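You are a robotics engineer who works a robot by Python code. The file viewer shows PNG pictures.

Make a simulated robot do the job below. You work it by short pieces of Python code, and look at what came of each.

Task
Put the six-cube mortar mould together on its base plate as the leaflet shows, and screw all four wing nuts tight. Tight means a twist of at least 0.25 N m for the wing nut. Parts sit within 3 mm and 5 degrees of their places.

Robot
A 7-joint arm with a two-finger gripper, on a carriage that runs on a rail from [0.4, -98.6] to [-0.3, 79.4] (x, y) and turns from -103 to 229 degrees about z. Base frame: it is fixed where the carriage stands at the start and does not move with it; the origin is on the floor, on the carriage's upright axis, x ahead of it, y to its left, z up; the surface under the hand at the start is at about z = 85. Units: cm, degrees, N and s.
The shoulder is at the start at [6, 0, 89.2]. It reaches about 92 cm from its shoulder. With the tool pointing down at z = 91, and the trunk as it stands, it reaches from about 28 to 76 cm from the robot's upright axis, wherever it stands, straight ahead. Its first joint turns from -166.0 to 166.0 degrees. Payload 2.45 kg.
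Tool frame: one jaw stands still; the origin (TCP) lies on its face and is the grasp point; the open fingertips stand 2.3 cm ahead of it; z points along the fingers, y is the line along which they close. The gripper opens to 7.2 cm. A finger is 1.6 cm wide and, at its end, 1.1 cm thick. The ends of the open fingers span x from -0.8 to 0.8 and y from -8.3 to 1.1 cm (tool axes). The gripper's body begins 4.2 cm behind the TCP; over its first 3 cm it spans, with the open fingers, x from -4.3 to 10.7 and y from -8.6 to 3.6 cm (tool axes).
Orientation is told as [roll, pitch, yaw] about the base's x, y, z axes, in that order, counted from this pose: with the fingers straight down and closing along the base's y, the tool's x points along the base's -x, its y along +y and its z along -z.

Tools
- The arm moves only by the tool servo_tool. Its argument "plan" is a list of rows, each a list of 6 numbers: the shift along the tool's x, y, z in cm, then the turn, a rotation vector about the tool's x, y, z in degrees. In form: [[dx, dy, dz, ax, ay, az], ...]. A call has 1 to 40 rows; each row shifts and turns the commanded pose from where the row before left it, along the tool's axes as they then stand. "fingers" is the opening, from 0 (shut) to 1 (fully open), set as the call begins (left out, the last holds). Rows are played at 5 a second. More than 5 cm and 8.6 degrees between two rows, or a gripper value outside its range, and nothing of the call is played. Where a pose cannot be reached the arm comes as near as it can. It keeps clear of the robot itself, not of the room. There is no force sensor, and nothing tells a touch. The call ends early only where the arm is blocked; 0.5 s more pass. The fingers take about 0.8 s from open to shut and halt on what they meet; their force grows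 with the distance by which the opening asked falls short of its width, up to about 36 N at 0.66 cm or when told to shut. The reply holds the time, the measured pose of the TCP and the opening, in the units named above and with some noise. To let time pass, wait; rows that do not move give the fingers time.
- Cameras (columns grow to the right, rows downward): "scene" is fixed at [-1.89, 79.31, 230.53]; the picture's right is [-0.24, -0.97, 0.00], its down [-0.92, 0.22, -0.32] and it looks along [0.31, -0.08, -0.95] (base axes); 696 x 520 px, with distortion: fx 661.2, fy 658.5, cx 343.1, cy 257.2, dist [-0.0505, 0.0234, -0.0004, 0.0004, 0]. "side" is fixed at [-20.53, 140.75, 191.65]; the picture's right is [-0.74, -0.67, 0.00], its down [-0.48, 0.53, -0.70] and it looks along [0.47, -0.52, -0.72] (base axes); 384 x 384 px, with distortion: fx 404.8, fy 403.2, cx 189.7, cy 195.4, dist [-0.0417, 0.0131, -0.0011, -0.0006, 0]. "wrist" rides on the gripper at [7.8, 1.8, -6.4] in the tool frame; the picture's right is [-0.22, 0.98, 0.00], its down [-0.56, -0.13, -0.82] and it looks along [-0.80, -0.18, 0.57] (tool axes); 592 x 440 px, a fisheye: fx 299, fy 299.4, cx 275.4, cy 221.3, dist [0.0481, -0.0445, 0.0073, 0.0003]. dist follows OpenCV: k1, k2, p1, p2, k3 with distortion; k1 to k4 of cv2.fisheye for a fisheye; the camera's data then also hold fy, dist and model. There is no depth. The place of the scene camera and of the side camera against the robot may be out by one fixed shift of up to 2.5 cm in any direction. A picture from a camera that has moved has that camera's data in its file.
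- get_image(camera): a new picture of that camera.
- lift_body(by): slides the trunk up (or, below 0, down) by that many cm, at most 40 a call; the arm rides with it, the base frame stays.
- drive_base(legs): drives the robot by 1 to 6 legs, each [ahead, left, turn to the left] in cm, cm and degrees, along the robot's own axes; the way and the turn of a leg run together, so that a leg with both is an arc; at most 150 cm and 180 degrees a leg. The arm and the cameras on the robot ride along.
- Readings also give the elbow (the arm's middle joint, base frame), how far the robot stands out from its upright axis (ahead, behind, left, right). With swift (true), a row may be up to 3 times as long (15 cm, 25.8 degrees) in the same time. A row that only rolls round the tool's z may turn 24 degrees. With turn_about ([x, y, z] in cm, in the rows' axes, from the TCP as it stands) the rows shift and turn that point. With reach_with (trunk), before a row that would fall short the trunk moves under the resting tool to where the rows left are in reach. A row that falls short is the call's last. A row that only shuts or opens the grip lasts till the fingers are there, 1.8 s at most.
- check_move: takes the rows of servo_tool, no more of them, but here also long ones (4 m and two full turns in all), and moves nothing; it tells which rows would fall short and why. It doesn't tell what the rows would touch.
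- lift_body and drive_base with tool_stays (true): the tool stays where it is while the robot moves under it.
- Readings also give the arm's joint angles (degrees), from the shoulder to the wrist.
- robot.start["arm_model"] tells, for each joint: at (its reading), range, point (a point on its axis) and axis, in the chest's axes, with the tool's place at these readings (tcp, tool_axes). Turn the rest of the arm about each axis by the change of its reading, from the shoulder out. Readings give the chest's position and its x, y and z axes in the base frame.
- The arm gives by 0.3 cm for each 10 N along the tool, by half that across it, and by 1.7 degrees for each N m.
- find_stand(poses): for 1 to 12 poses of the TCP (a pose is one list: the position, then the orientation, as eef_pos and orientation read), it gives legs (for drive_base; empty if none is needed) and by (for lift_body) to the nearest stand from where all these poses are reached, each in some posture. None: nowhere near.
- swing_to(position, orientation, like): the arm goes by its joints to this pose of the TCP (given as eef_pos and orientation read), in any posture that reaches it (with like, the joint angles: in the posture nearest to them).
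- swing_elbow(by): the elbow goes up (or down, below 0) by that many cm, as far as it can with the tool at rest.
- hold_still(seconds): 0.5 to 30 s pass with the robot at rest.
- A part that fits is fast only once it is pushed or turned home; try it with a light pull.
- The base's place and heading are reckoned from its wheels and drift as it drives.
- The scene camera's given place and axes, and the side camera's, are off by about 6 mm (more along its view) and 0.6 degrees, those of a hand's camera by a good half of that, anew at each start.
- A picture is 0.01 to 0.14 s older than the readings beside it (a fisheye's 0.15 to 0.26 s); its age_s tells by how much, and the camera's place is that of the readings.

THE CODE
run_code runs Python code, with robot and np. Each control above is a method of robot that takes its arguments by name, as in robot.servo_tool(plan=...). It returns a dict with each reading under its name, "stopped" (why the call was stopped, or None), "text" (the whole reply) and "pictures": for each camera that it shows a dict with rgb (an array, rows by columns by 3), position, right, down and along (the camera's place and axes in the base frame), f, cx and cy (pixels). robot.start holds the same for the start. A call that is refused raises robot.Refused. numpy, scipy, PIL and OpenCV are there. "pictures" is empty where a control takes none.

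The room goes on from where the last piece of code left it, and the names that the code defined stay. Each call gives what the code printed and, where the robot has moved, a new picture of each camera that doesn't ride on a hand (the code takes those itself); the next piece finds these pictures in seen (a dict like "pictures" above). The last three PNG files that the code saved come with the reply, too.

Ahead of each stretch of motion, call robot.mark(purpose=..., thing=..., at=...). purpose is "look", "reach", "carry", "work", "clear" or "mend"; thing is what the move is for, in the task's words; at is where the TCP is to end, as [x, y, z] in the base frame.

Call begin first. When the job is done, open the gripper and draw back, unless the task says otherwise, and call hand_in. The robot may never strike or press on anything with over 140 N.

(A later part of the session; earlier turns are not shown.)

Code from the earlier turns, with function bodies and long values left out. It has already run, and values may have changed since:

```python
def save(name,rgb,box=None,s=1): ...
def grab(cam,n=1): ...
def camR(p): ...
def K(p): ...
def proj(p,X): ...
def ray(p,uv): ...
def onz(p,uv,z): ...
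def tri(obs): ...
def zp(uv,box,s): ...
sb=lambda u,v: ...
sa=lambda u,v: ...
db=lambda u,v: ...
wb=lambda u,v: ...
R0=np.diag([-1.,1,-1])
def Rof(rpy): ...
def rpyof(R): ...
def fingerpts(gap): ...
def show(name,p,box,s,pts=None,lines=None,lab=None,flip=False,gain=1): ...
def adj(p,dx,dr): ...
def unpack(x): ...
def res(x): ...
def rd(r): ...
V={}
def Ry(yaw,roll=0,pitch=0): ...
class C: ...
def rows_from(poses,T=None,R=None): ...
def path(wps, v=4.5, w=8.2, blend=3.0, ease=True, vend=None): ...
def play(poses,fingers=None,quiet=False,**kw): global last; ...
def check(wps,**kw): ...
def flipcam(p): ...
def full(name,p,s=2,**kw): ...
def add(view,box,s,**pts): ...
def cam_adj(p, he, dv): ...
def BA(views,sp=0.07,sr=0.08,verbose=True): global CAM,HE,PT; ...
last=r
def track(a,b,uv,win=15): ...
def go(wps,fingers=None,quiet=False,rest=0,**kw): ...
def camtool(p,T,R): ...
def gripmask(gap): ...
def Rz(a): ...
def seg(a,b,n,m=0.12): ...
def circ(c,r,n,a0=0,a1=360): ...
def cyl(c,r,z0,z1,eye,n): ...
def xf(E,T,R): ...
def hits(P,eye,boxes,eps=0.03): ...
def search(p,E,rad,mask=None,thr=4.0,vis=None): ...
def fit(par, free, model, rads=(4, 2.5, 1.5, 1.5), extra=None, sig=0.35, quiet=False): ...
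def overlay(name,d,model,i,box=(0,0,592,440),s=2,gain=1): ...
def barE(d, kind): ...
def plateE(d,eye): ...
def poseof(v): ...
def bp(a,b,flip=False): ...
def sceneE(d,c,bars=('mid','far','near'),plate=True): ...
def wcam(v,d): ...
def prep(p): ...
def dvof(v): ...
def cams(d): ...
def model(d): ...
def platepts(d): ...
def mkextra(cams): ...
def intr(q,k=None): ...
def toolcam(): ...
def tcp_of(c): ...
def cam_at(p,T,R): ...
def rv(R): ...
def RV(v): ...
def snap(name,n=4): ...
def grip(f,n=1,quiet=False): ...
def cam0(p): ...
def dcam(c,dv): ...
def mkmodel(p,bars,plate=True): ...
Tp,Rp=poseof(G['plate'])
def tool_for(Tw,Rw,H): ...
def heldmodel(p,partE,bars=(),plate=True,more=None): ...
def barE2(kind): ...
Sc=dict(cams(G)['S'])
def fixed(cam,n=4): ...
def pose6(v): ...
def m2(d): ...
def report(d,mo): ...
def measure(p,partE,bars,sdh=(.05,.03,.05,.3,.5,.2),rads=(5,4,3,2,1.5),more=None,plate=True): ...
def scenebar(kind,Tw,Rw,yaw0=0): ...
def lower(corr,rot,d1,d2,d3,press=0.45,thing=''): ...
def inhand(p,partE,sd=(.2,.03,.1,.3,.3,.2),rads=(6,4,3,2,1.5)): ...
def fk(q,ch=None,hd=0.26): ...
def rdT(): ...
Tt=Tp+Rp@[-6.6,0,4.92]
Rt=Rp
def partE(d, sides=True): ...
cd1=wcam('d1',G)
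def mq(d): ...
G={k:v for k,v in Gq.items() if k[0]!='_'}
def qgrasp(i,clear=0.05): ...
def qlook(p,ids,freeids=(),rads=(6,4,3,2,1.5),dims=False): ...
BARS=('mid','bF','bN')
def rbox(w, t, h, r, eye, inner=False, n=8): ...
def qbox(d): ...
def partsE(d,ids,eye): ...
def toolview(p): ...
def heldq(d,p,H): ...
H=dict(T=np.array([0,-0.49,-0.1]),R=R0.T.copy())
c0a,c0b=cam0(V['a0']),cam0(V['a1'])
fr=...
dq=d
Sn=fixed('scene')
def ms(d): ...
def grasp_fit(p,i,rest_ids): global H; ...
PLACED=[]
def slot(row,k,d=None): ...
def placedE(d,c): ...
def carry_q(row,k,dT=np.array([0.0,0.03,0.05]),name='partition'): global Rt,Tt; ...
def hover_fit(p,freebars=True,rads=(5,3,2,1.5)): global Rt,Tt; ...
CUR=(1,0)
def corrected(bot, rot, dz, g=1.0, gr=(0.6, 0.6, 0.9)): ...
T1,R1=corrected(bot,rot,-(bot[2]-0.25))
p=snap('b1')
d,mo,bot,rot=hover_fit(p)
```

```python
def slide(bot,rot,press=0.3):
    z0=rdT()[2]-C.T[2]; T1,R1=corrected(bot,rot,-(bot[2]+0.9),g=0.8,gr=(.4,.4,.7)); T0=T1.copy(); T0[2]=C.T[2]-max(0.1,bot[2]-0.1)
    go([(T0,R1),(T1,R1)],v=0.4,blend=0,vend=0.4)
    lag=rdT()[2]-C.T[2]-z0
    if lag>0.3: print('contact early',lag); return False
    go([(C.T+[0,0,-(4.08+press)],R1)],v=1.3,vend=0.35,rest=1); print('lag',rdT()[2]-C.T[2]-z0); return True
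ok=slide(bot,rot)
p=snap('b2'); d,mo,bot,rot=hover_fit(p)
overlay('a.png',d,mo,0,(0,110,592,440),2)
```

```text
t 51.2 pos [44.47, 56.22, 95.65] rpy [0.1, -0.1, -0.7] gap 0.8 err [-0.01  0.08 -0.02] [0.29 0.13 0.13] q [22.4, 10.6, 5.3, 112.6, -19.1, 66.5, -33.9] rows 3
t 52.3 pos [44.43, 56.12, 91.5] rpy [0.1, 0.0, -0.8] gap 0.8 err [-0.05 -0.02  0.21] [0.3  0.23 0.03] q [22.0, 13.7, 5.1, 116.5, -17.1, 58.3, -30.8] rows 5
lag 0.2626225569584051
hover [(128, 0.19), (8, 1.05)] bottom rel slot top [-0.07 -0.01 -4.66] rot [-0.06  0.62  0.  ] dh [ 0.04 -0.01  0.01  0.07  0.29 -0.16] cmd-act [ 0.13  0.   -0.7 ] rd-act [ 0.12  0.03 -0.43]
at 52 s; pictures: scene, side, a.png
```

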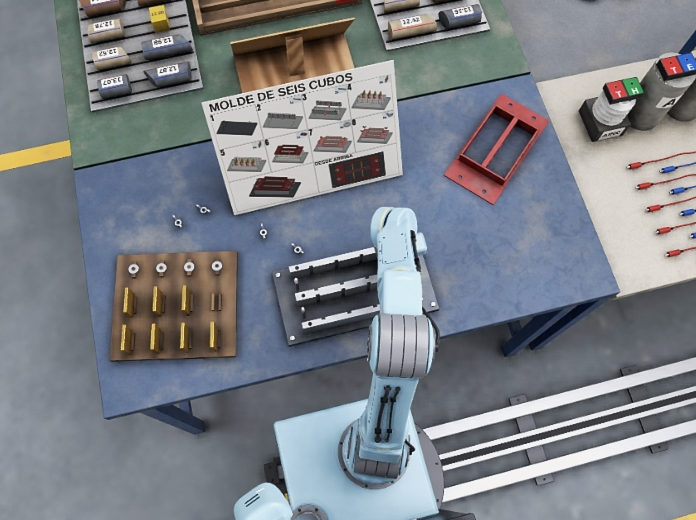

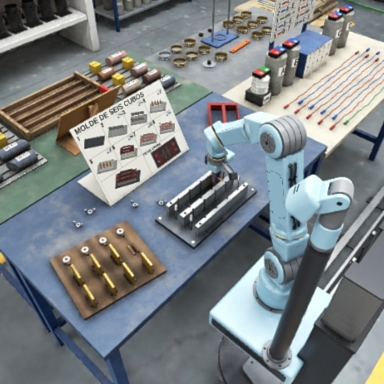

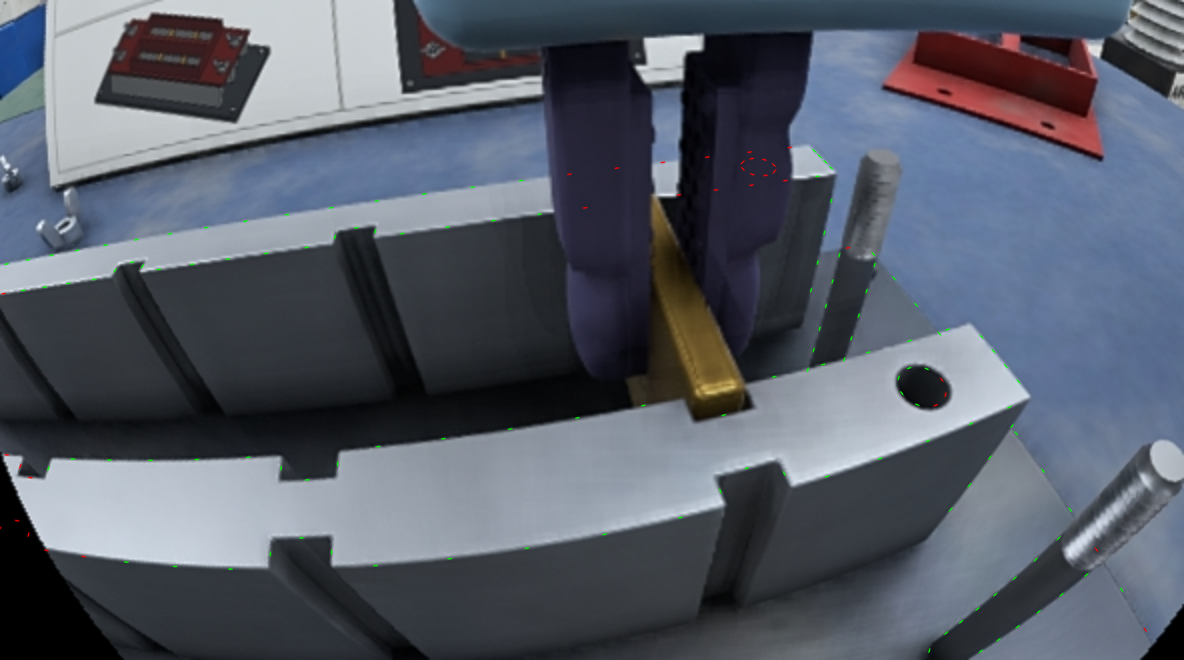

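```python
ORD=['first','second','third','fourth']
def qname(row,k): return ORD[k]+' partition, '+('far' if row>0 else 'near')+' row'
def release_q(name):
    robot.mark(purpose='clear',thing=name,at=(C.T+[0,0.3,5]).tolist())
    t=C.T+[0,0,0.28]; play([(t,C.R),(t,C.R),(t+C.R[:,1]*0.15+[0,0,0.1],C.R)],fingers=0.27,quiet=True)
def fetch_q(i,name,left,dT=np.array([0.03,0.03,-0.05])):
    Tg,Rg=qgrasp(i,0.07); Tg=Tg+dT; robot.mark(purpose='reach',thing=name,at=Tg.tolist())
    t=C.T+C.R[:,1]*0.15; u=(Tg-t)*[1,1,0]; u/=np.linalg.norm(u); hi=98.0
    a=t+u*2; a[2]=hi-0.3; b=Tg+Rg[:,1]*0.45-u*2.5; b[2]=hi-0.5
    go([(t+[0,0,3.5],C.R),(a,C.R),(b,Rg),(Tg+Rg[:,1]*0.45+[0,0,4],Rg),(Tg+Rg[:,1]*0.35+[0,0,2],Rg),(Tg,Rg)],blend=1.2,vend=0.6)
    grip(0,2); p=snap('g%d'%i); return grasp_fit(p,i,left)
def carry_q(row,k,dT=np.array([0.1,0.0,-0.08])):
    global Tt,Rt,CUR
    CUR=(row,k); Tt,Rt=slot(row,k); Th,Rh=tool_for(Tt+[0,0,5.5],Rt,H); Tf,_=tool_for(Tt,Rt,H); Rh=RV([-.15,0.1,-0.1])@Rh
    robot.mark(purpose='carry',thing=qname(row,k),at=Tf.tolist())
    t=C.T.copy(); hi=99.9; u=(Th-t)*[1,1,0]; u/=np.linalg.norm(u)
    a=t+u*1.0; a[2]=hi-1.0; b=Th+dT-u*2.0; b[2]=hi; b2=Th+dT; b2[2]=hi-1.2; m=t+u*6; m[2]=hi
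    go([(t+[0,0,5.5],C.R),(a,C.R),(m,RV([0,0,2])@C.R),(b,Rh),(b2,Rh),(Th+dT,Rh)],blend=1.2,vend=0.5,rest=2)
release_q(qname(1,0)); PLACED.append((1,0))
fetch_q(1,qname(1,1),[2,3,4,5,6,7])
if abs(last['finger_gap']-0.8)<0.1:
    carry_q(1,1); p=snap('h1'); d,mo,bot,rot=hover_fit(p); overlay('a.png',d,mo,0,(0,110,592,440),2)
```

```text
t 56.7 pos [46.72, 102.39, 91.44] rpy [0.0, 0.1, -11.2] gap 1.92 err [0.02 0.14 0.05] [0.02 0.1  0.42] q [-24.9, 31.0, 21.6, 90.7, -32.3, 71.5, 41.7] rows 15
t 57.6 pos [46.71, 102.37, 91.44] rpy [0.0, 0.1, -11.7] gap 0.81 err [0.01 0.12 0.05] [ 0.02  0.1  -0.08] q [-24.9, 30.9, 21.5, 90.7, -32.3, 71.5, 41.9] rows 2
grasp [(18, 0.43), (71, 0.22)] H [ 0.11 -0.46  0.  ] [ 0.03  0.39 -0.01] cmd-act [-0.03  0.08 -0.13] rd-act [ 0.05  0.13 -0.06]
t 60.9 pos [44.48, 61.98, 97.02] rpy [-0.2, -0.2, -0.8] gap 0.81 err [ 0.02  0.05 -0.09] [-0.08  0.09 -0.1 ] q [15.5, 8.2, 6.5, 113.3, -20.1, 68.5, -26.2] rows 16
hover [(209, 0.16), (25, 0.12)] bottom rel slot top [ 0.08 -0.12  0.45] rot [-0.14  0.1  -0.03] dh [ 0.   -0.   -0.   -0.12 -0.11 -0.05] cmd-act [ 0.02  0.11 -0.02] rd-act [ 0.06  0.06 -0.11]
at 61 s; pictures: scene, side, a.png
```

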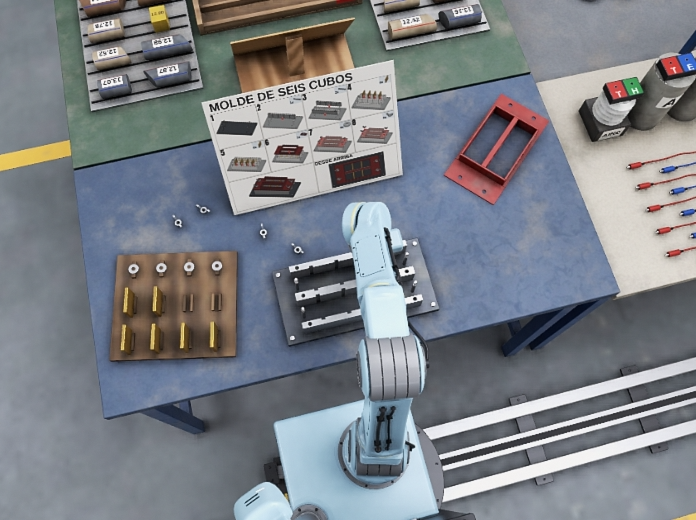

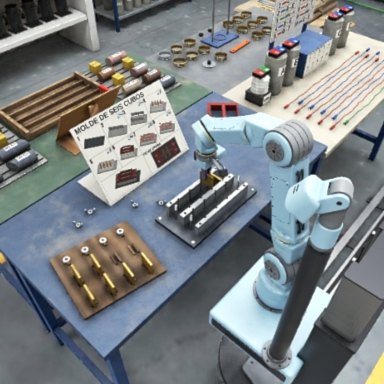

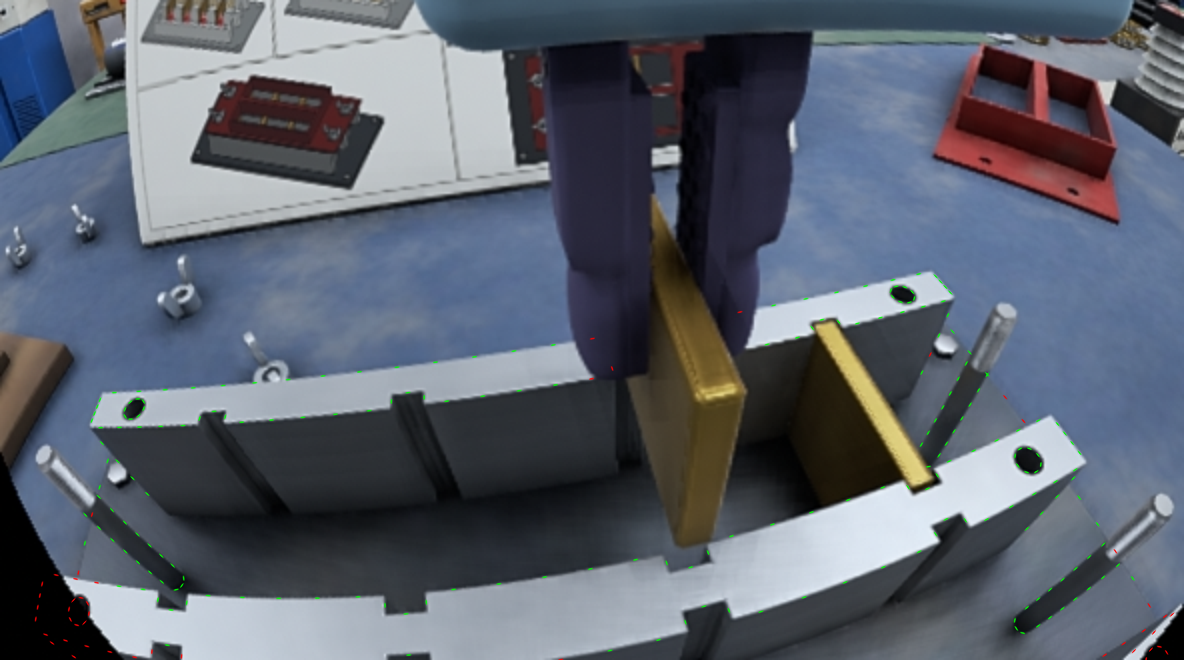

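```python
def insert_q(bot,rot,tag):
    if abs(bot[1])>0.085 or abs(bot[0])>0.15 or abs(rot[2])>0.8:
        T1,R1=corrected(bot,rot,-(bot[2]-0.2),g=0.85); go([(T1,R1)],v=0.35,vend=0.3,rest=2,quiet=True)
        p=snap(tag); d,mo,bot,rot=hover_fit(p)
        if abs(bot[1])>0.13 or abs(bot[0])>0.2: print('still off'); return False
    if not slide(bot,rot): return False
    z=rdT()[2]-H['T'][2]; print('top z by readings',round(z,2)); return z<91.75
def next_q(i,row,k,left):
    global d,mo,bot,rot
    release_q(qname(*CUR)); PLACED.append(CUR)
    fetch_q(i,qname(row,k),left)
    if abs(last['finger_gap']-0.8)<0.1:
        carry_q(row,k,dT=np.array([0.05,0.06,-0.05])); p=snap('h%d'%i); d,mo,bot,rot=hover_fit(p); overlay('a.png',d,mo,0,(0,110,592,440),2)
if insert_q(bot,rot,'i1'): next_q(2,1,2,[3,4,5,6,7])
```

```text
hover [(211, 0.17), (26, 0.1)] bottom rel slot top [-0.05  0.04  0.11] rot [-0.14 -0.01 -0.02] dh [ 0.   -0.    0.   -0.12 -0.19 -0.09] cmd-act [0.09 0.04 0.06] rd-act [ 0.03  0.03 -0.04]
t 62.7 pos [44.42, 61.99, 95.78] rpy [0.3, -0.4, -0.7] gap 0.81 err [-0.01 -0.   -0.08] [ 0.28 -0.06 -0.04] q [15.6, 8.8, 6.5, 114.9, -18.7, 65.9, -25.7] rows 3
t 63.8 pos [44.46, 61.97, 91.66] rpy [0.3, -0.3, -0.7] gap 0.81 err [ 0.03 -0.02  0.18] [ 0.28  0.04 -0.04] q [15.2, 12.0, 6.3, 119.0, -16.6, 57.1, -22.5] rows 5
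lag 0.2590436165067018
top z by readings 91.63
t 68.0 pos [47.85, 108.6, 91.53] rpy [-0.1, -0.1, -11.6] gap 1.92 err [-0.11  0.1   0.14] [-0.12 -0.08  0.02] q [-31.5, 37.5, 20.2, 78.4, -35.5, 78.5, 42.8] rows 15
t 69.0 pos [47.85, 108.59, 91.54] rpy [-0.1, -0.1, -11.6] gap 0.81 err [-0.11  0.09  0.15] [-0.12 -0.08  0.02] q [-31.5, 37.5, 20.2, 78.4, -35.5, 78.5, 42.8] rows 2
grasp [(23, 0.12), (56, 0.28)] H [ 0.   -0.45  0.02] [0.04 0.12 0.05] cmd-act [ 0.05  0.19 -0.16] rd-act [-0.07  0.2  -0.04]
t 72.4 pos [44.15, 67.82, 97.14] rpy [0.0, 0.0, -0.5] gap 0.81 err [-0.14  0.03 -0.02] [0.11 0.02 0.14] q [8.8, 7.1, 8.5, 114.5, -20.2, 68.7, -17.6] rows 16
hover [(220, 0.18), (24, 0.25)] bottom rel slot top [-0.11 -0.09  0.48] rot [ 0.03  0.15 -0.04] dh [-0.    0.   -0.   -0.12 -0.03 -0.16] cmd-act [ 0.15  0.17 -0.03] rd-act [ 0.04  0.15 -0.03]
at 72 s; pictures: scene, side, a.png
```

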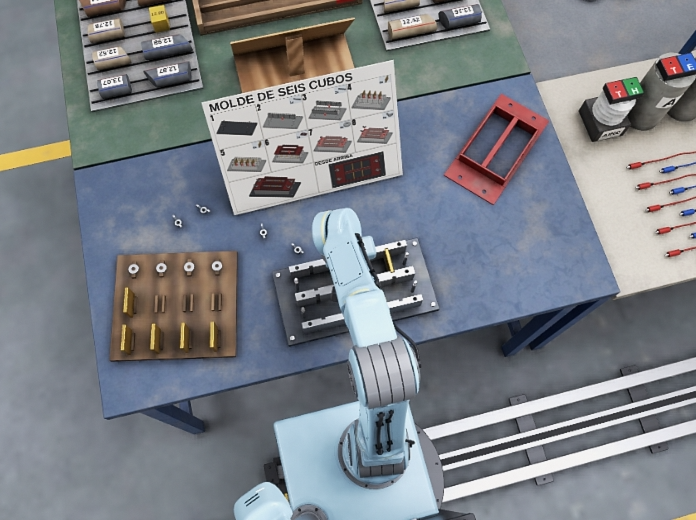

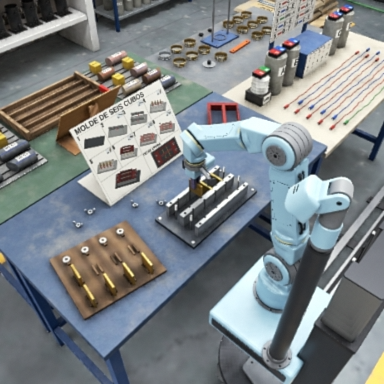

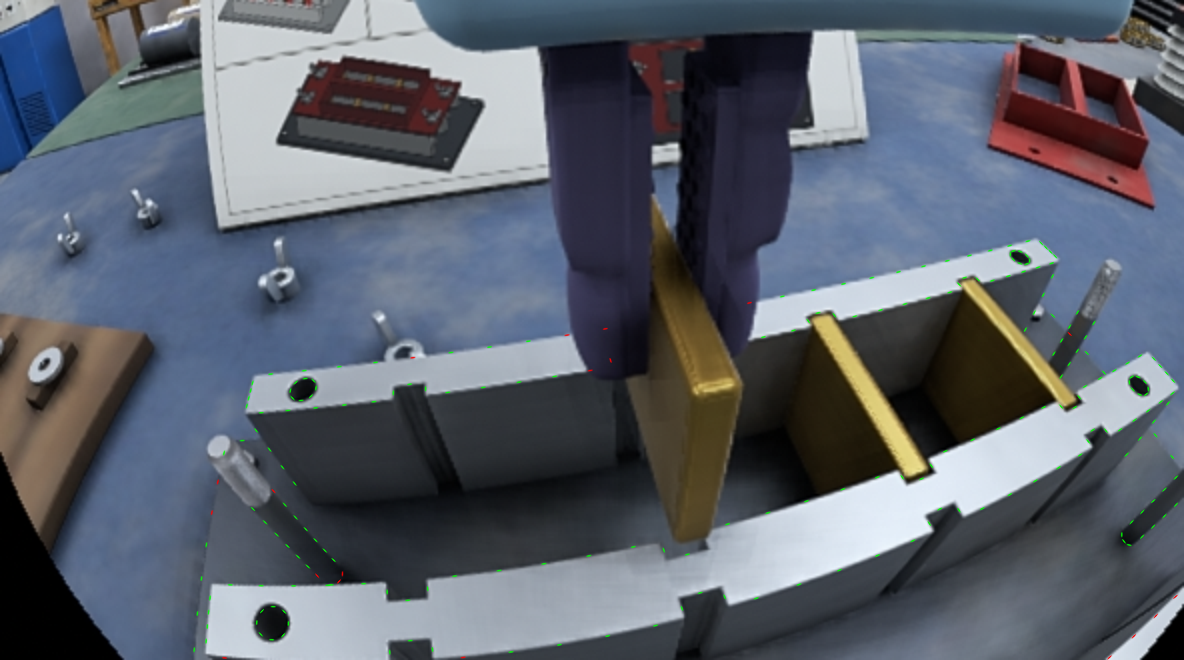

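```python
def next_q(i,row,k,left,dg=(0.03,0.13,-0.1),dp=(0.1,0.12,-0.03)):
    global d,mo,bot,rot
    release_q(qname(*CUR)); PLACED.append(CUR)
    fetch_q(i,qname(row,k),left,dT=np.array(dg))
    if abs(last['finger_gap']-0.8)<0.1:
        carry_q(row,k,dT=np.array(dp)); p=snap('h%d'%i); d,mo,bot,rot=hover_fit(p); overlay('a.png',d,mo,0,(0,110,592,440),2)
if insert_q(bot,rot,'i2'): next_q(3,1,3,[4,5,6,7])
```

```text
hover [(212, 0.16), (24, 0.18)] bottom rel slot top [0.07 0.07 0.21] rot [ 0.05  0.11 -0.05] dh [ 0.    0.   -0.   -0.13 -0.06 -0.13] cmd-act [ 0.05  0.09 -0.04] rd-act [ 0.03  0.01 -0.02]
t 74.1 pos [44.28, 67.77, 95.7] rpy [0.0, 0.0, -0.6] gap 0.81 err [-0.03 -0.05 -0.07] [ 0.15  0.15 -0.03] q [8.6, 8.2, 8.5, 115.9, -19.4, 65.7, -16.4] rows 3
t 75.2 pos [44.27, 67.87, 91.67] rpy [-0.1, 0.0, -0.5] gap 0.81 err [-0.04  0.05  0.28] [0.05 0.15 0.07] q [8.2, 11.2, 8.3, 120.1, -17.5, 57.0, -12.9] rows 5
lag 0.2617205429992424
top z by readings 91.65
t 79.8 pos [49.21, 114.83, 91.45] rpy [0.1, 0.3, -11.8] gap 1.93 err [-0.03 -0.04  0.11] [ 0.16  0.27 -0.18] q [-38.5, 46.1, 17.4, 61.1, -38.9, 88.9, 40.1] rows 16
t 80.7 pos [49.21, 114.81, 91.43] rpy [0.0, 0.3, -11.8] gap 0.82 err [-0.03 -0.06  0.09] [ 0.06  0.29 -0.18] q [-38.5, 46.2, 17.4, 61.1, -38.9, 88.9, 40.0] rows 2
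grasp [(15, 0.19), (20, 0.14)] H [ 0.04 -0.46 -0.06] [-0.01  0.08 -0.  ] cmd-act [ 0.02  0.25 -0.14] rd-act [-0.01  0.21 -0.08]
t 84.0 pos [44.26, 73.67, 97.17] rpy [0.1, -0.2, -1.0] gap 0.82 err [-0.09  0.01  0.07] [ 0.26 -0.23 -0.3 ] q [3.5, 7.8, 12.1, 113.8, -20.7, 68.6, -8.1] rows 16
hover [(181, 0.18), (24, 0.13)] bottom rel slot top [0.02 0.06 0.62] rot [ 0.25 -0.14 -0.23] dh [-0.    0.01 -0.   -0.15 -0.1  -0.1 ] cmd-act [ 0.09  0.11 -0.15] rd-act [ 0.05  0.03 -0.12]
at 84 s; pictures: scene, side, a.png
```

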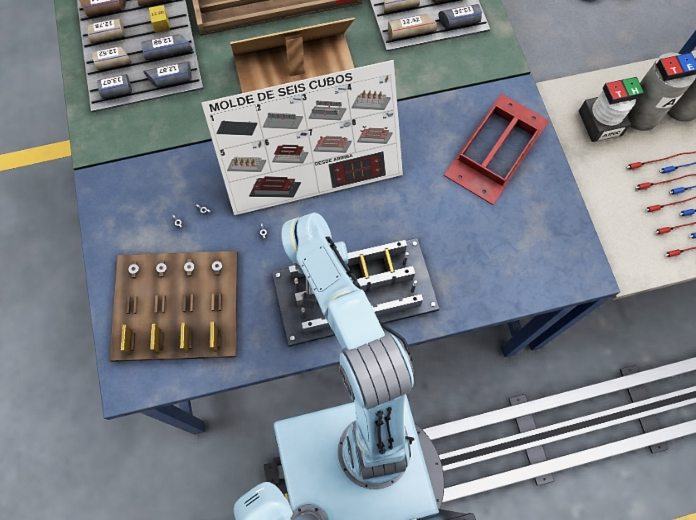

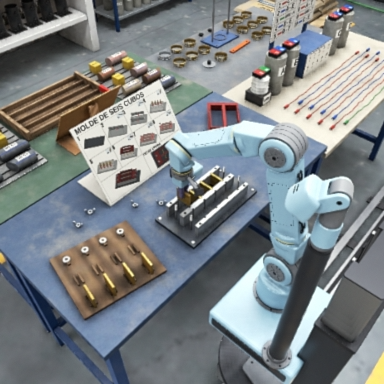

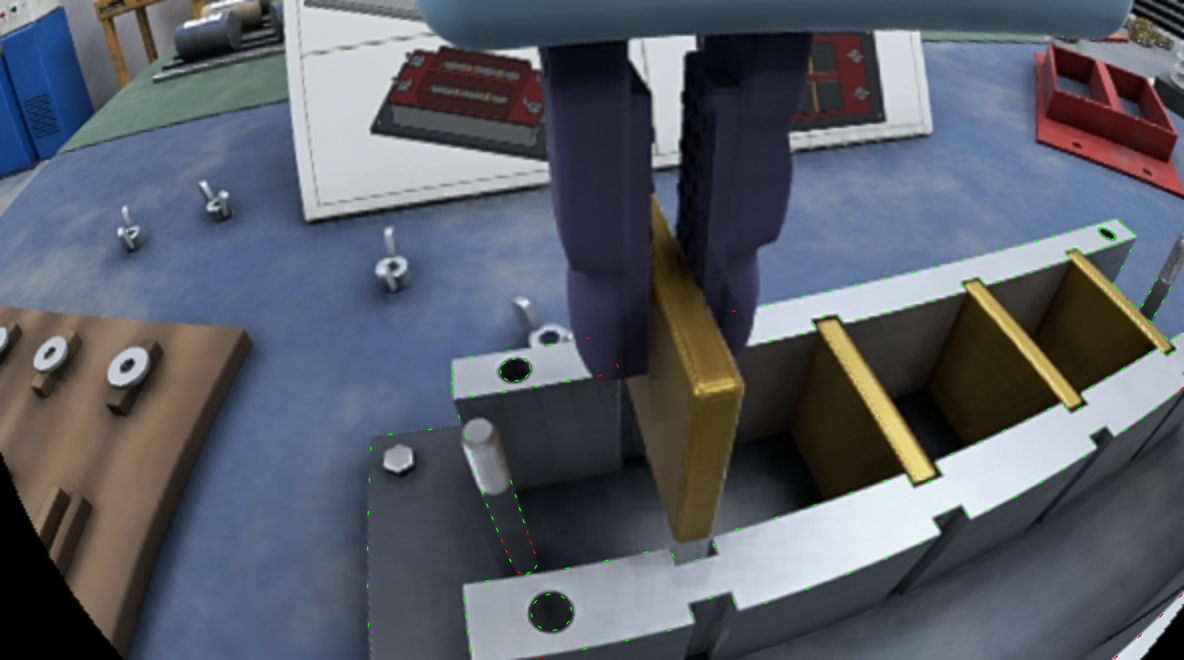

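```python
check([((37,97.7,98),Ry(-11.6)),((37,97.7,91.4),Ry(-11.6)),((37.5,73.6,100),Ry(0)),((37.5,73.6,91.2),Ry(0)),((37.5,67.8,91.2),Ry(0)),((37.5,56,91.2),Ry(0))])
if insert_q(bot,rot,'i3'): next_q(4,-1,0,[5,6,7],dg=(0.03,0.12,-0.08),dp=(0.08,0.03,-0.05))
```

```text
every row is in reach
t 85.1 pos [44.36, 73.61, 95.49] rpy [-0.2, 0.2, -0.5] gap 0.82 err [ 0.02 -0.01 -0.09] [0.06 0.12 0.03] q [3.2, 8.9, 12.1, 115.5, -20.4, 65.5, -6.9] rows 4
t 86.2 pos [44.25, 73.76, 91.53] rpy [-0.2, 0.1, -0.5] gap 0.82 err [-0.09  0.14  0.33] [0.06 0.02 0.03] q [2.7, 12.0, 11.8, 119.5, -18.7, 57.1, -3.2] rows 5
lag 0.26738444617679136
top z by readings 91.56
t 89.7 pos [36.9, 97.85, 91.39] rpy [0.2, 0.0, -11.6] gap 1.92 err [-0.19  0.03  0.03] [ 0.2  -0.04  0.02] q [-22.7, 18.0, 25.2, 112.3, -25.8, 60.3, 48.6] rows 11
t 90.7 pos [36.89, 97.8, 91.42] rpy [0.1, 0.0, -11.6] gap 0.82 err [-0.2  -0.02  0.06] [ 0.1  -0.02  0.02] q [-22.8, 18.0, 25.1, 112.3, -25.9, 60.5, 48.5] rows 2
grasp [(16, 0.12), (51, 0.19)] H [-0.11 -0.45 -0.03] [-0.03 -0.04  0.05] cmd-act [ 0.11  0.11 -0.15] rd-act [-0.06  0.1  -0.08]
t 94.0 pos [37.29, 55.98, 97.31] rpy [-0.2, 0.6, 0.5] gap 0.82 err [-0.11 -0.18  0.2 ] [-0.02  0.45  0.04] q [13.7, 1.2, -7.6, 121.5, -18.8, 67.8, -40.0] rows 16
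hover [(236, 0.16), (23, 0.34)] bottom rel slot top [-0.05 -0.15  0.68] rot [-0.09  0.41  0.38] dh [-0.01  0.01 -0.   -0.15 -0.16 -0.02] cmd-act [ 0.04  0.16 -0.23] rd-act [-0.    0.06 -0.06]
at 94 s; pictures: scene, side, a.png
```

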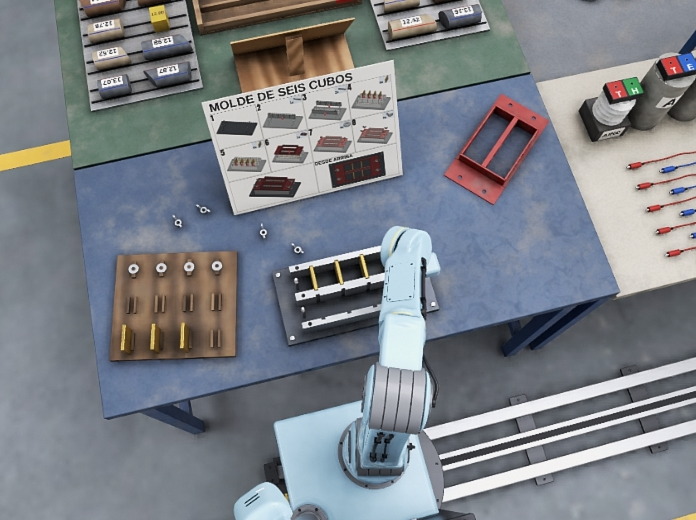

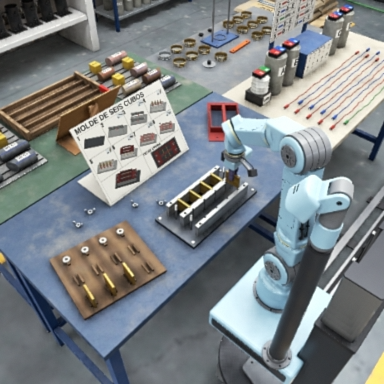

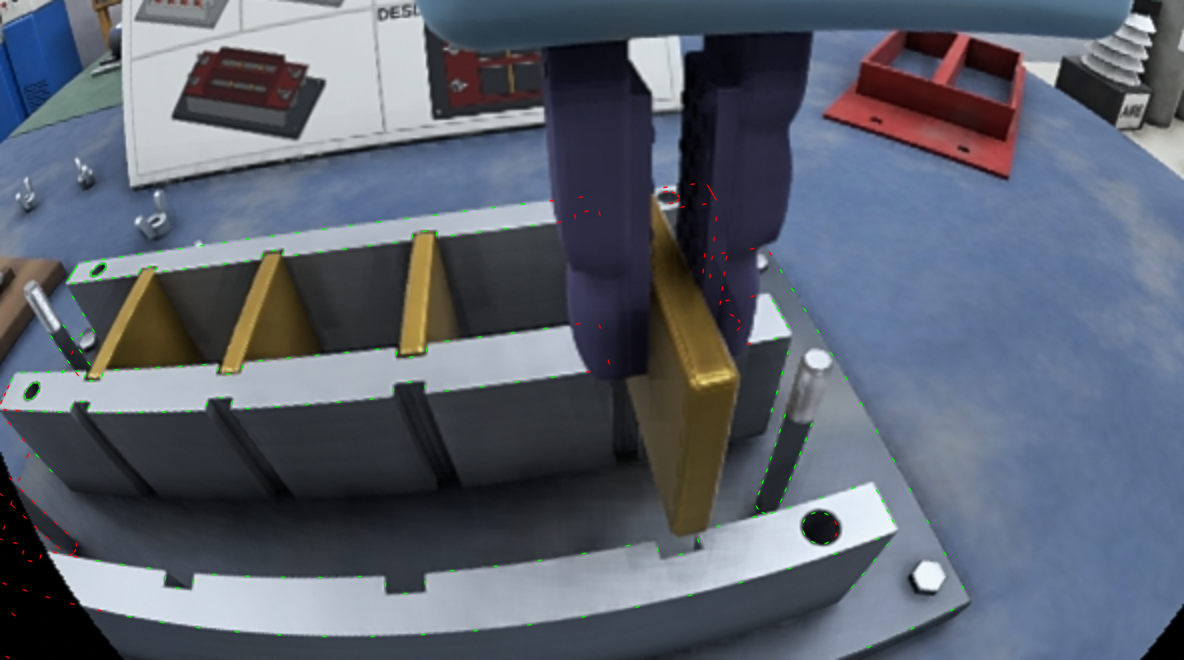

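```python
for b in BARS: G[b]=np.r_[(G[b][:2]+d[b][:2])/2,G[b][2],(G[b][3]+d[b][3])/2]
print([G[b] for b in BARS])
if insert_q(bot,rot,'i4'): next_q(5,-1,1,[6,7],dg=(0.08,0.15,-0.1),dp=(0.07,0.12,-0.1))
```

```text
[array([40.83, 64.4 , 91.66,  0.21]), array([ 47.46,  64.35,  91.66, 180.23]), array([34.23, 64.37, 91.66,  0.18])]
hover [(228, 0.14), (24, 0.25)] bottom rel slot top [-0.07  0.03  0.12] rot [-0.26 -0.13  0.16] dh [-0.01  0.01  0.   -0.13 -0.13 -0.03] cmd-act [ 0.13  0.09 -0.15] rd-act [ 0.04  0.06 -0.15]
t 95.8 pos [37.28, 56.32, 95.61] rpy [0.2, -0.2, 0.0] gap 0.82 err [-0.21  0.07 -0.  ] [ 0.22 -0.15 -0.01] q [13.8, 2.0, -7.7, 123.7, -16.7, 63.6, -38.9] rows 3
t 96.9 pos [37.33, 56.17, 91.6] rpy [0.1, -0.2, 0.0] gap 0.82 err [-0.16 -0.08  0.37] [ 0.12 -0.15 -0.01] q [14.0, 5.5, -7.8, 127.9, -13.2, 54.3, -36.8] rows 5
lag 0.38128946082514403
top z by readings 91.64
t 101.5 pos [38.33, 104.14, 91.24] rpy [0.1, 0.0, -11.4] gap 1.9 err [-0.15  0.06 -0.1 ] [ 0.1  -0.02  0.22] q [-31.3, 24.7, 21.6, 101.7, -28.5, 65.2, 51.1] rows 16
t 102.4 pos [38.32, 104.11, 91.22] rpy [0.0, 0.0, -11.7] gap 0.79 err [-0.16  0.03 -0.12] [ 0.    0.   -0.08] q [-31.4, 24.6, 21.5, 101.7, -28.5, 65.2, 51.4] rows 2
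grasp [(15, 0.24), (51, 0.16)] H [ 0.03 -0.45 -0.19] [-0.02  0.21  0.02] cmd-act [0.07 0.17 0.  ] rd-act [-0.05  0.16 -0.07]
t 105.7 pos [37.25, 62.0, 96.93] rpy [-0.1, -0.2, 0.0] gap 0.79 err [-0.29 -0.06  0.03] [ 0.07 -0.09 -0.23] q [6.2, -1.2, -5.3, 124.8, -18.2, 65.9, -29.2] rows 16
hover [(296, 0.16), (24, 0.12)] bottom rel slot top [-0.24 -0.06  0.58] rot [-0.09 -0.05 -0.  ] dh [-0.01  0.01 -0.   -0.04 -0.04 -0.  ] cmd-act [ 0.3   0.19 -0.17] rd-act [ 0.06  0.1  -0.13]
at 106 s; pictures: scene, side, a.png
```

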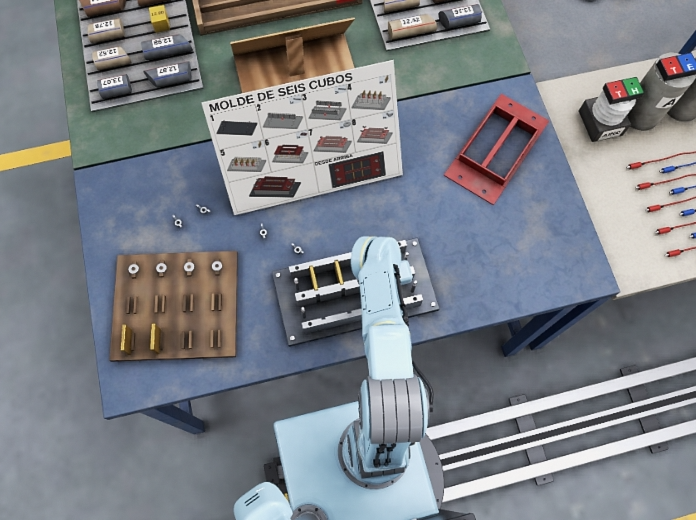

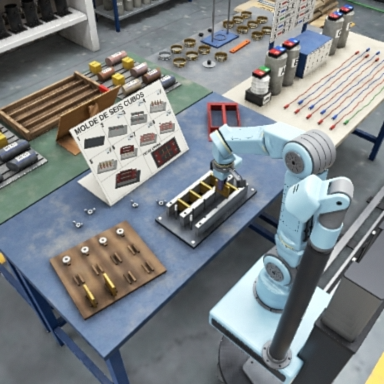

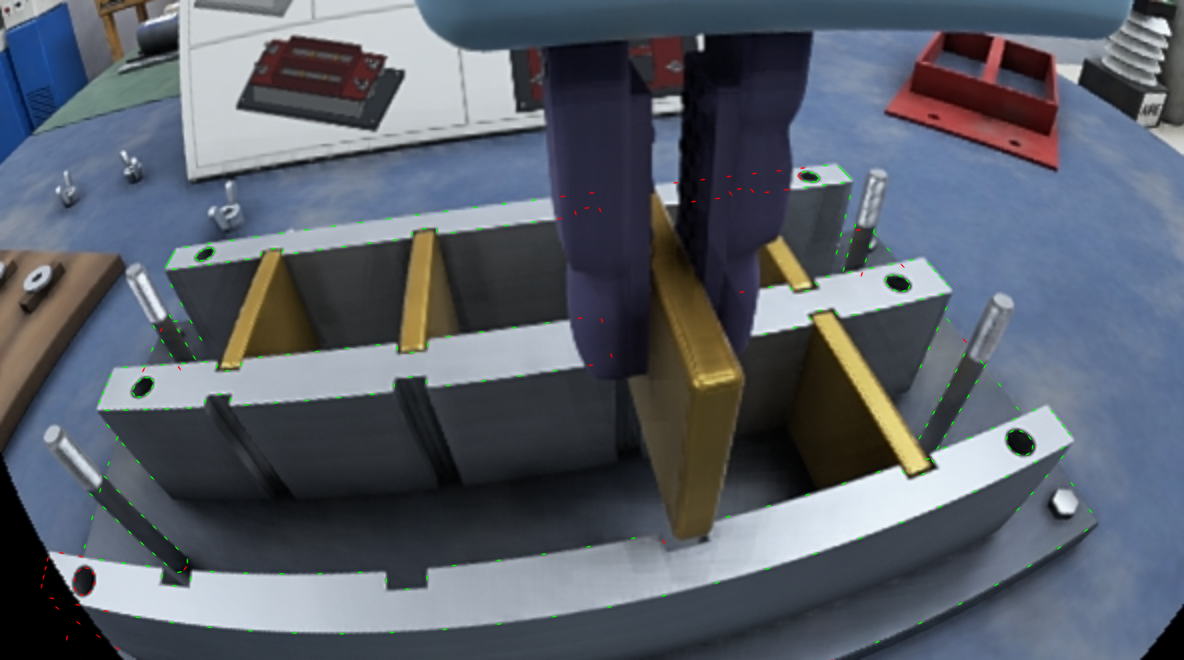

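```python
if insert_q(bot,rot,'i5'): next_q(6,-1,2,[7],dg=(0.08,0.2,-0.08),dp=(0.17,0.15,-0.12))
```

```text
hover [(295, 0.16), (24, 0.11)] bottom rel slot top [-0.05  0.05  0.13] rot [-0.09  0.03 -0.1 ] dh [-0.01  0.01 -0.   -0.02  0.   -0.01] cmd-act [ 0.31  0.12 -0.1 ] rd-act [ 0.06  0.02 -0.09]
t 107.5 pos [37.42, 62.02, 95.61] rpy [-0.2, 0.1, 0.0] gap 0.79 err [-0.36 -0.04  0.12] [-0.12  0.19 -0.3 ] q [6.2, 0.2, -5.3, 126.0, -17.1, 63.0, -28.2] rows 3
t 108.6 pos [37.5, 61.96, 91.41] rpy [-0.2, 0.0, 0.2] gap 0.79 err [-0.28 -0.1   0.3 ] [-0.12  0.09 -0.1 ] q [6.3, 3.8, -5.3, 130.5, -13.8, 53.3, -25.8] rows 5
lag 0.2727594585801967
top z by readings 91.59
t 113.1 pos [39.67, 110.24, 91.39] rpy [0.2, 0.0, -11.5] gap 1.95 err [-0.06 -0.15  0.03] [ 0.2  -0.04  0.12] q [-37.1, 31.6, 20.6, 89.3, -32.1, 71.9, 52.6] rows 16
t 114.1 pos [39.68, 110.21, 91.38] rpy [0.2, 0.0, -11.5] gap 0.78 err [-0.05 -0.18  0.02] [ 0.2  -0.04  0.12] q [-37.1, 31.5, 20.6, 89.3, -32.1, 71.9, 52.6] rows 2
grasp [(15, 0.19), (30, 0.25)] H [ 0.12 -0.46 -0.02] [ 0.03  0.36 -0.  ] cmd-act [ 0.02  0.31 -0.15] rd-act [-0.02  0.16 -0.03]
t 117.4 pos [37.59, 67.94, 97.02] rpy [-0.3, 0.0, 0.1] gap 0.78 err [-0.12  0.04 -0.03] [-0.18  0.26 -0.11] q [1.1, -1.5, 0.3, 124.9, -18.4, 66.3, -18.6] rows 16
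hover [(312, 0.19), (25, 0.1)] bottom rel slot top [0.09 0.08 0.45] rot [-0.05  0.27  0.  ] dh [-0.    0.01  0.   -0.16 -0.11 -0.02] cmd-act [ 0.03  0.07 -0.07] rd-act [ 0.01  0.11 -0.07]
at 117 s; pictures: scene, side, a.png
```

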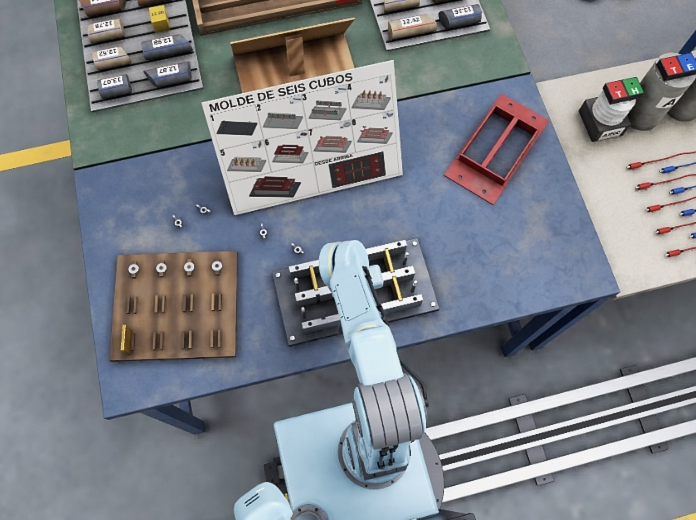

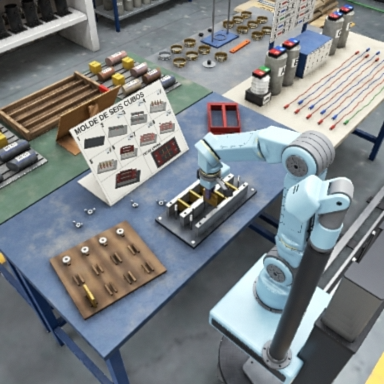

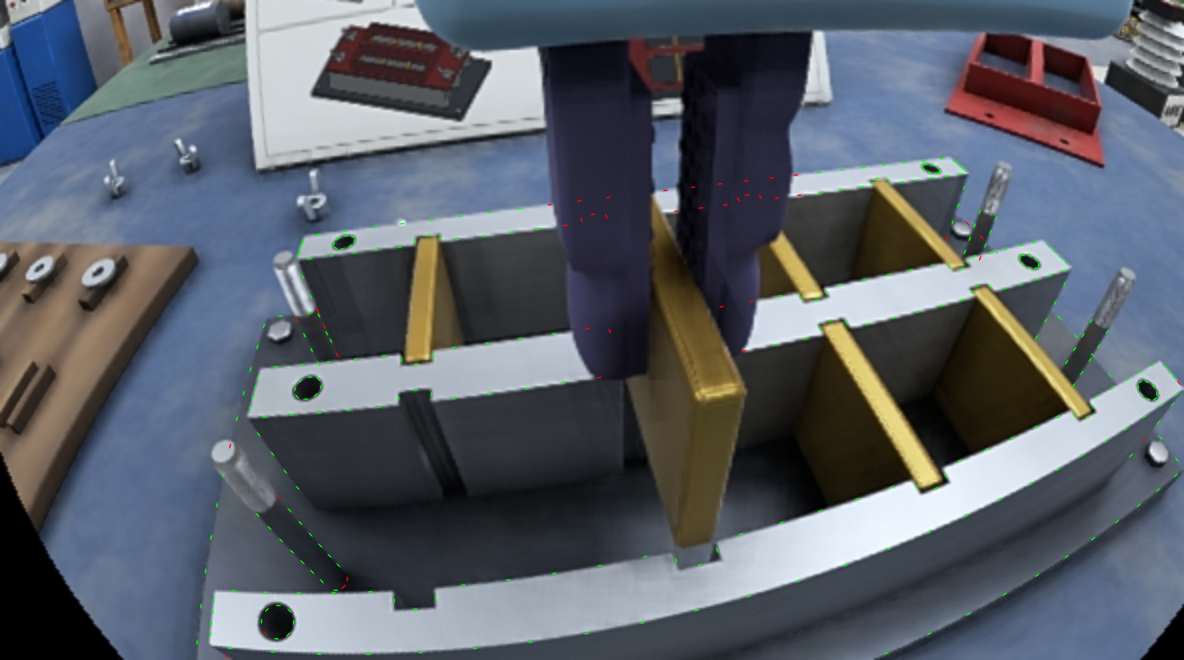

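```python
if insert_q(bot,rot,'i6'): next_q(7,-1,3,[],dg=(0.05,0.3,-0.1),dp=(0.1,0.12,-0.1))
```

```text
t 118.7 pos [37.48, 67.87, 95.82] rpy [-0.1, -0.5, 0.1] gap 0.78 err [-0.15  0.04  0.12] [ 0.   -0.13 -0.11] q [1.2, -0.9, 0.2, 126.9, -17.2, 62.8, -17.8] rows 4
t 119.7 pos [37.63, 67.78, 91.59] rpy [-0.1, -0.5, 0.1] gap 0.78 err [-0.   -0.05  0.27] [ 0.   -0.13 -0.11] q [1.2, 2.7, 0.1, 131.3, -14.1, 53.1, -15.0] rows 5
lag 0.30536594085955926
top z by readings 91.64
t 124.2 pos [40.93, 116.81, 91.57] rpy [0.3, 0.1, -11.6] gap 1.91 err [-0.    0.09  0.23] [0.31 0.04 0.02] q [-42.8, 39.9, 19.6, 73.5, -36.4, 81.2, 51.6] rows 16
t 125.2 pos [40.98, 116.65, 91.57] rpy [0.0, 0.2, -11.7] gap 0.79 err [ 0.05 -0.07  0.23] [ 0.04  0.2  -0.08] q [-42.8, 39.9, 19.5, 73.5, -36.5, 81.5, 51.4] rows 2
grasp [(17, 0.52)] H [ 0.03 -0.45  0.16] [0.04 0.34 0.11] cmd-act [ 0.    0.26 -0.35] rd-act [ 0.05  0.2  -0.1 ]
t 128.7 pos [37.55, 73.66, 97.35] rpy [-0.1, -0.2, 0.3] gap 0.79 err [0.02 0.01 0.1 ] [ 0.01  0.04 -0.02] q [-4.1, -1.6, 5.1, 124.3, -18.3, 66.8, -9.0] rows 17
hover [(276, 0.18), (24, 0.15)] bottom rel slot top [0.05 0.01 0.53] rot [-0.06  0.1   0.18] dh [ 0.01 -0.02 -0.01 -0.12 -0.18 -0.21] cmd-act [-0.01  0.1  -0.12] rd-act [-0.01  0.07  0.03]
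at 129 s; pictures: scene, side, a.png
```

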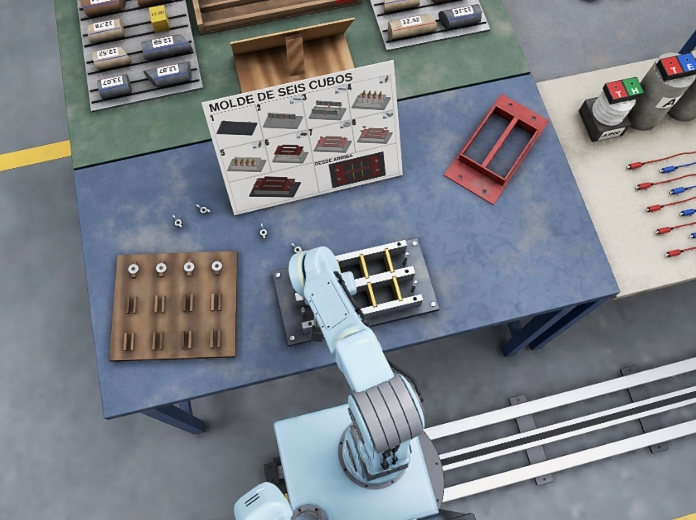

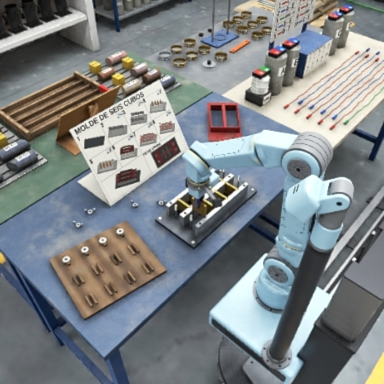

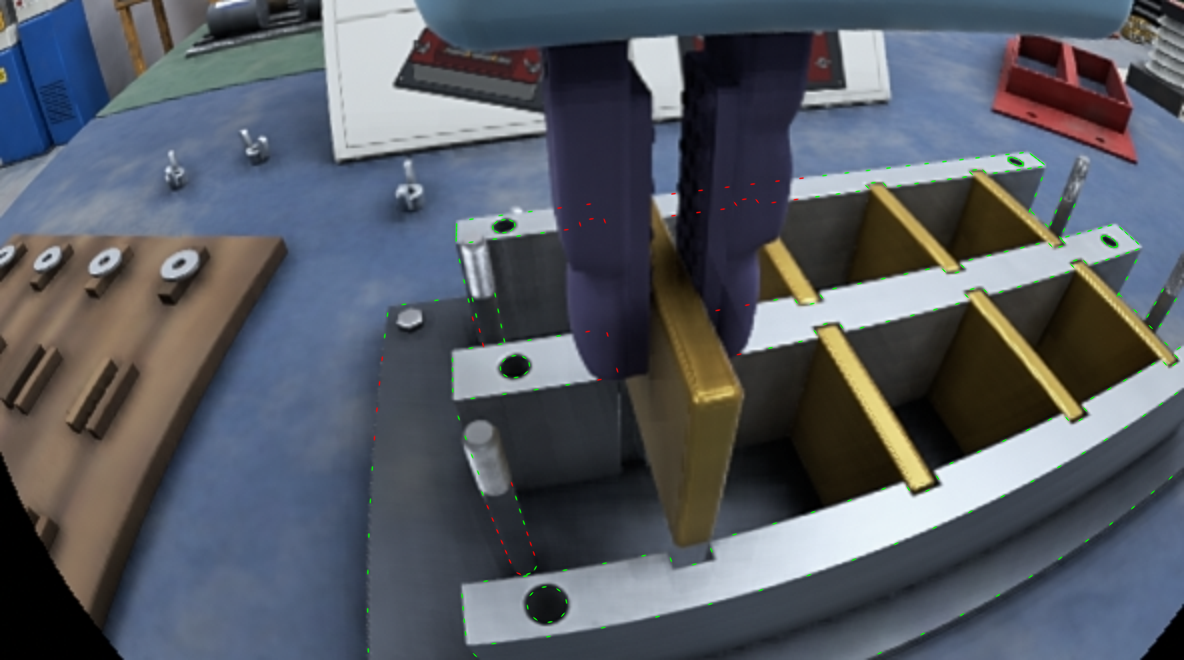

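```python
ok=insert_q(bot,rot,'i7')
show('a.png',V['m1'],(0,190,160,430),4,gain=1.5); show('b.png',V['p2b'],(125,140,255,250),8,gain=1.5); show('c.png',Sc,(435,85,560,212),7,gain=1.3)
```

```text
t 129.8 pos [37.33, 73.67, 95.8] rpy [-0.1, -0.2, 0.3] gap 0.79 err [-0.16  0.03 -0.02] [-0.01  0.08  0.11] q [-4.2, -0.5, 5.1, 126.1, -17.3, 63.4, -7.8] rows 4
t 130.9 pos [37.48, 73.67, 91.73] rpy [-0.2, -0.1, 0.3] gap 0.79 err [-0.01  0.03  0.29] [-0.11  0.18  0.11] q [-4.3, 3.0, 5.2, 130.6, -14.9, 53.9, -4.3] rows 5
lag 0.18346332545586108
top z by readings 91.61
at 131 s; pictures: scene, side, a.png, b.png, c.png
```

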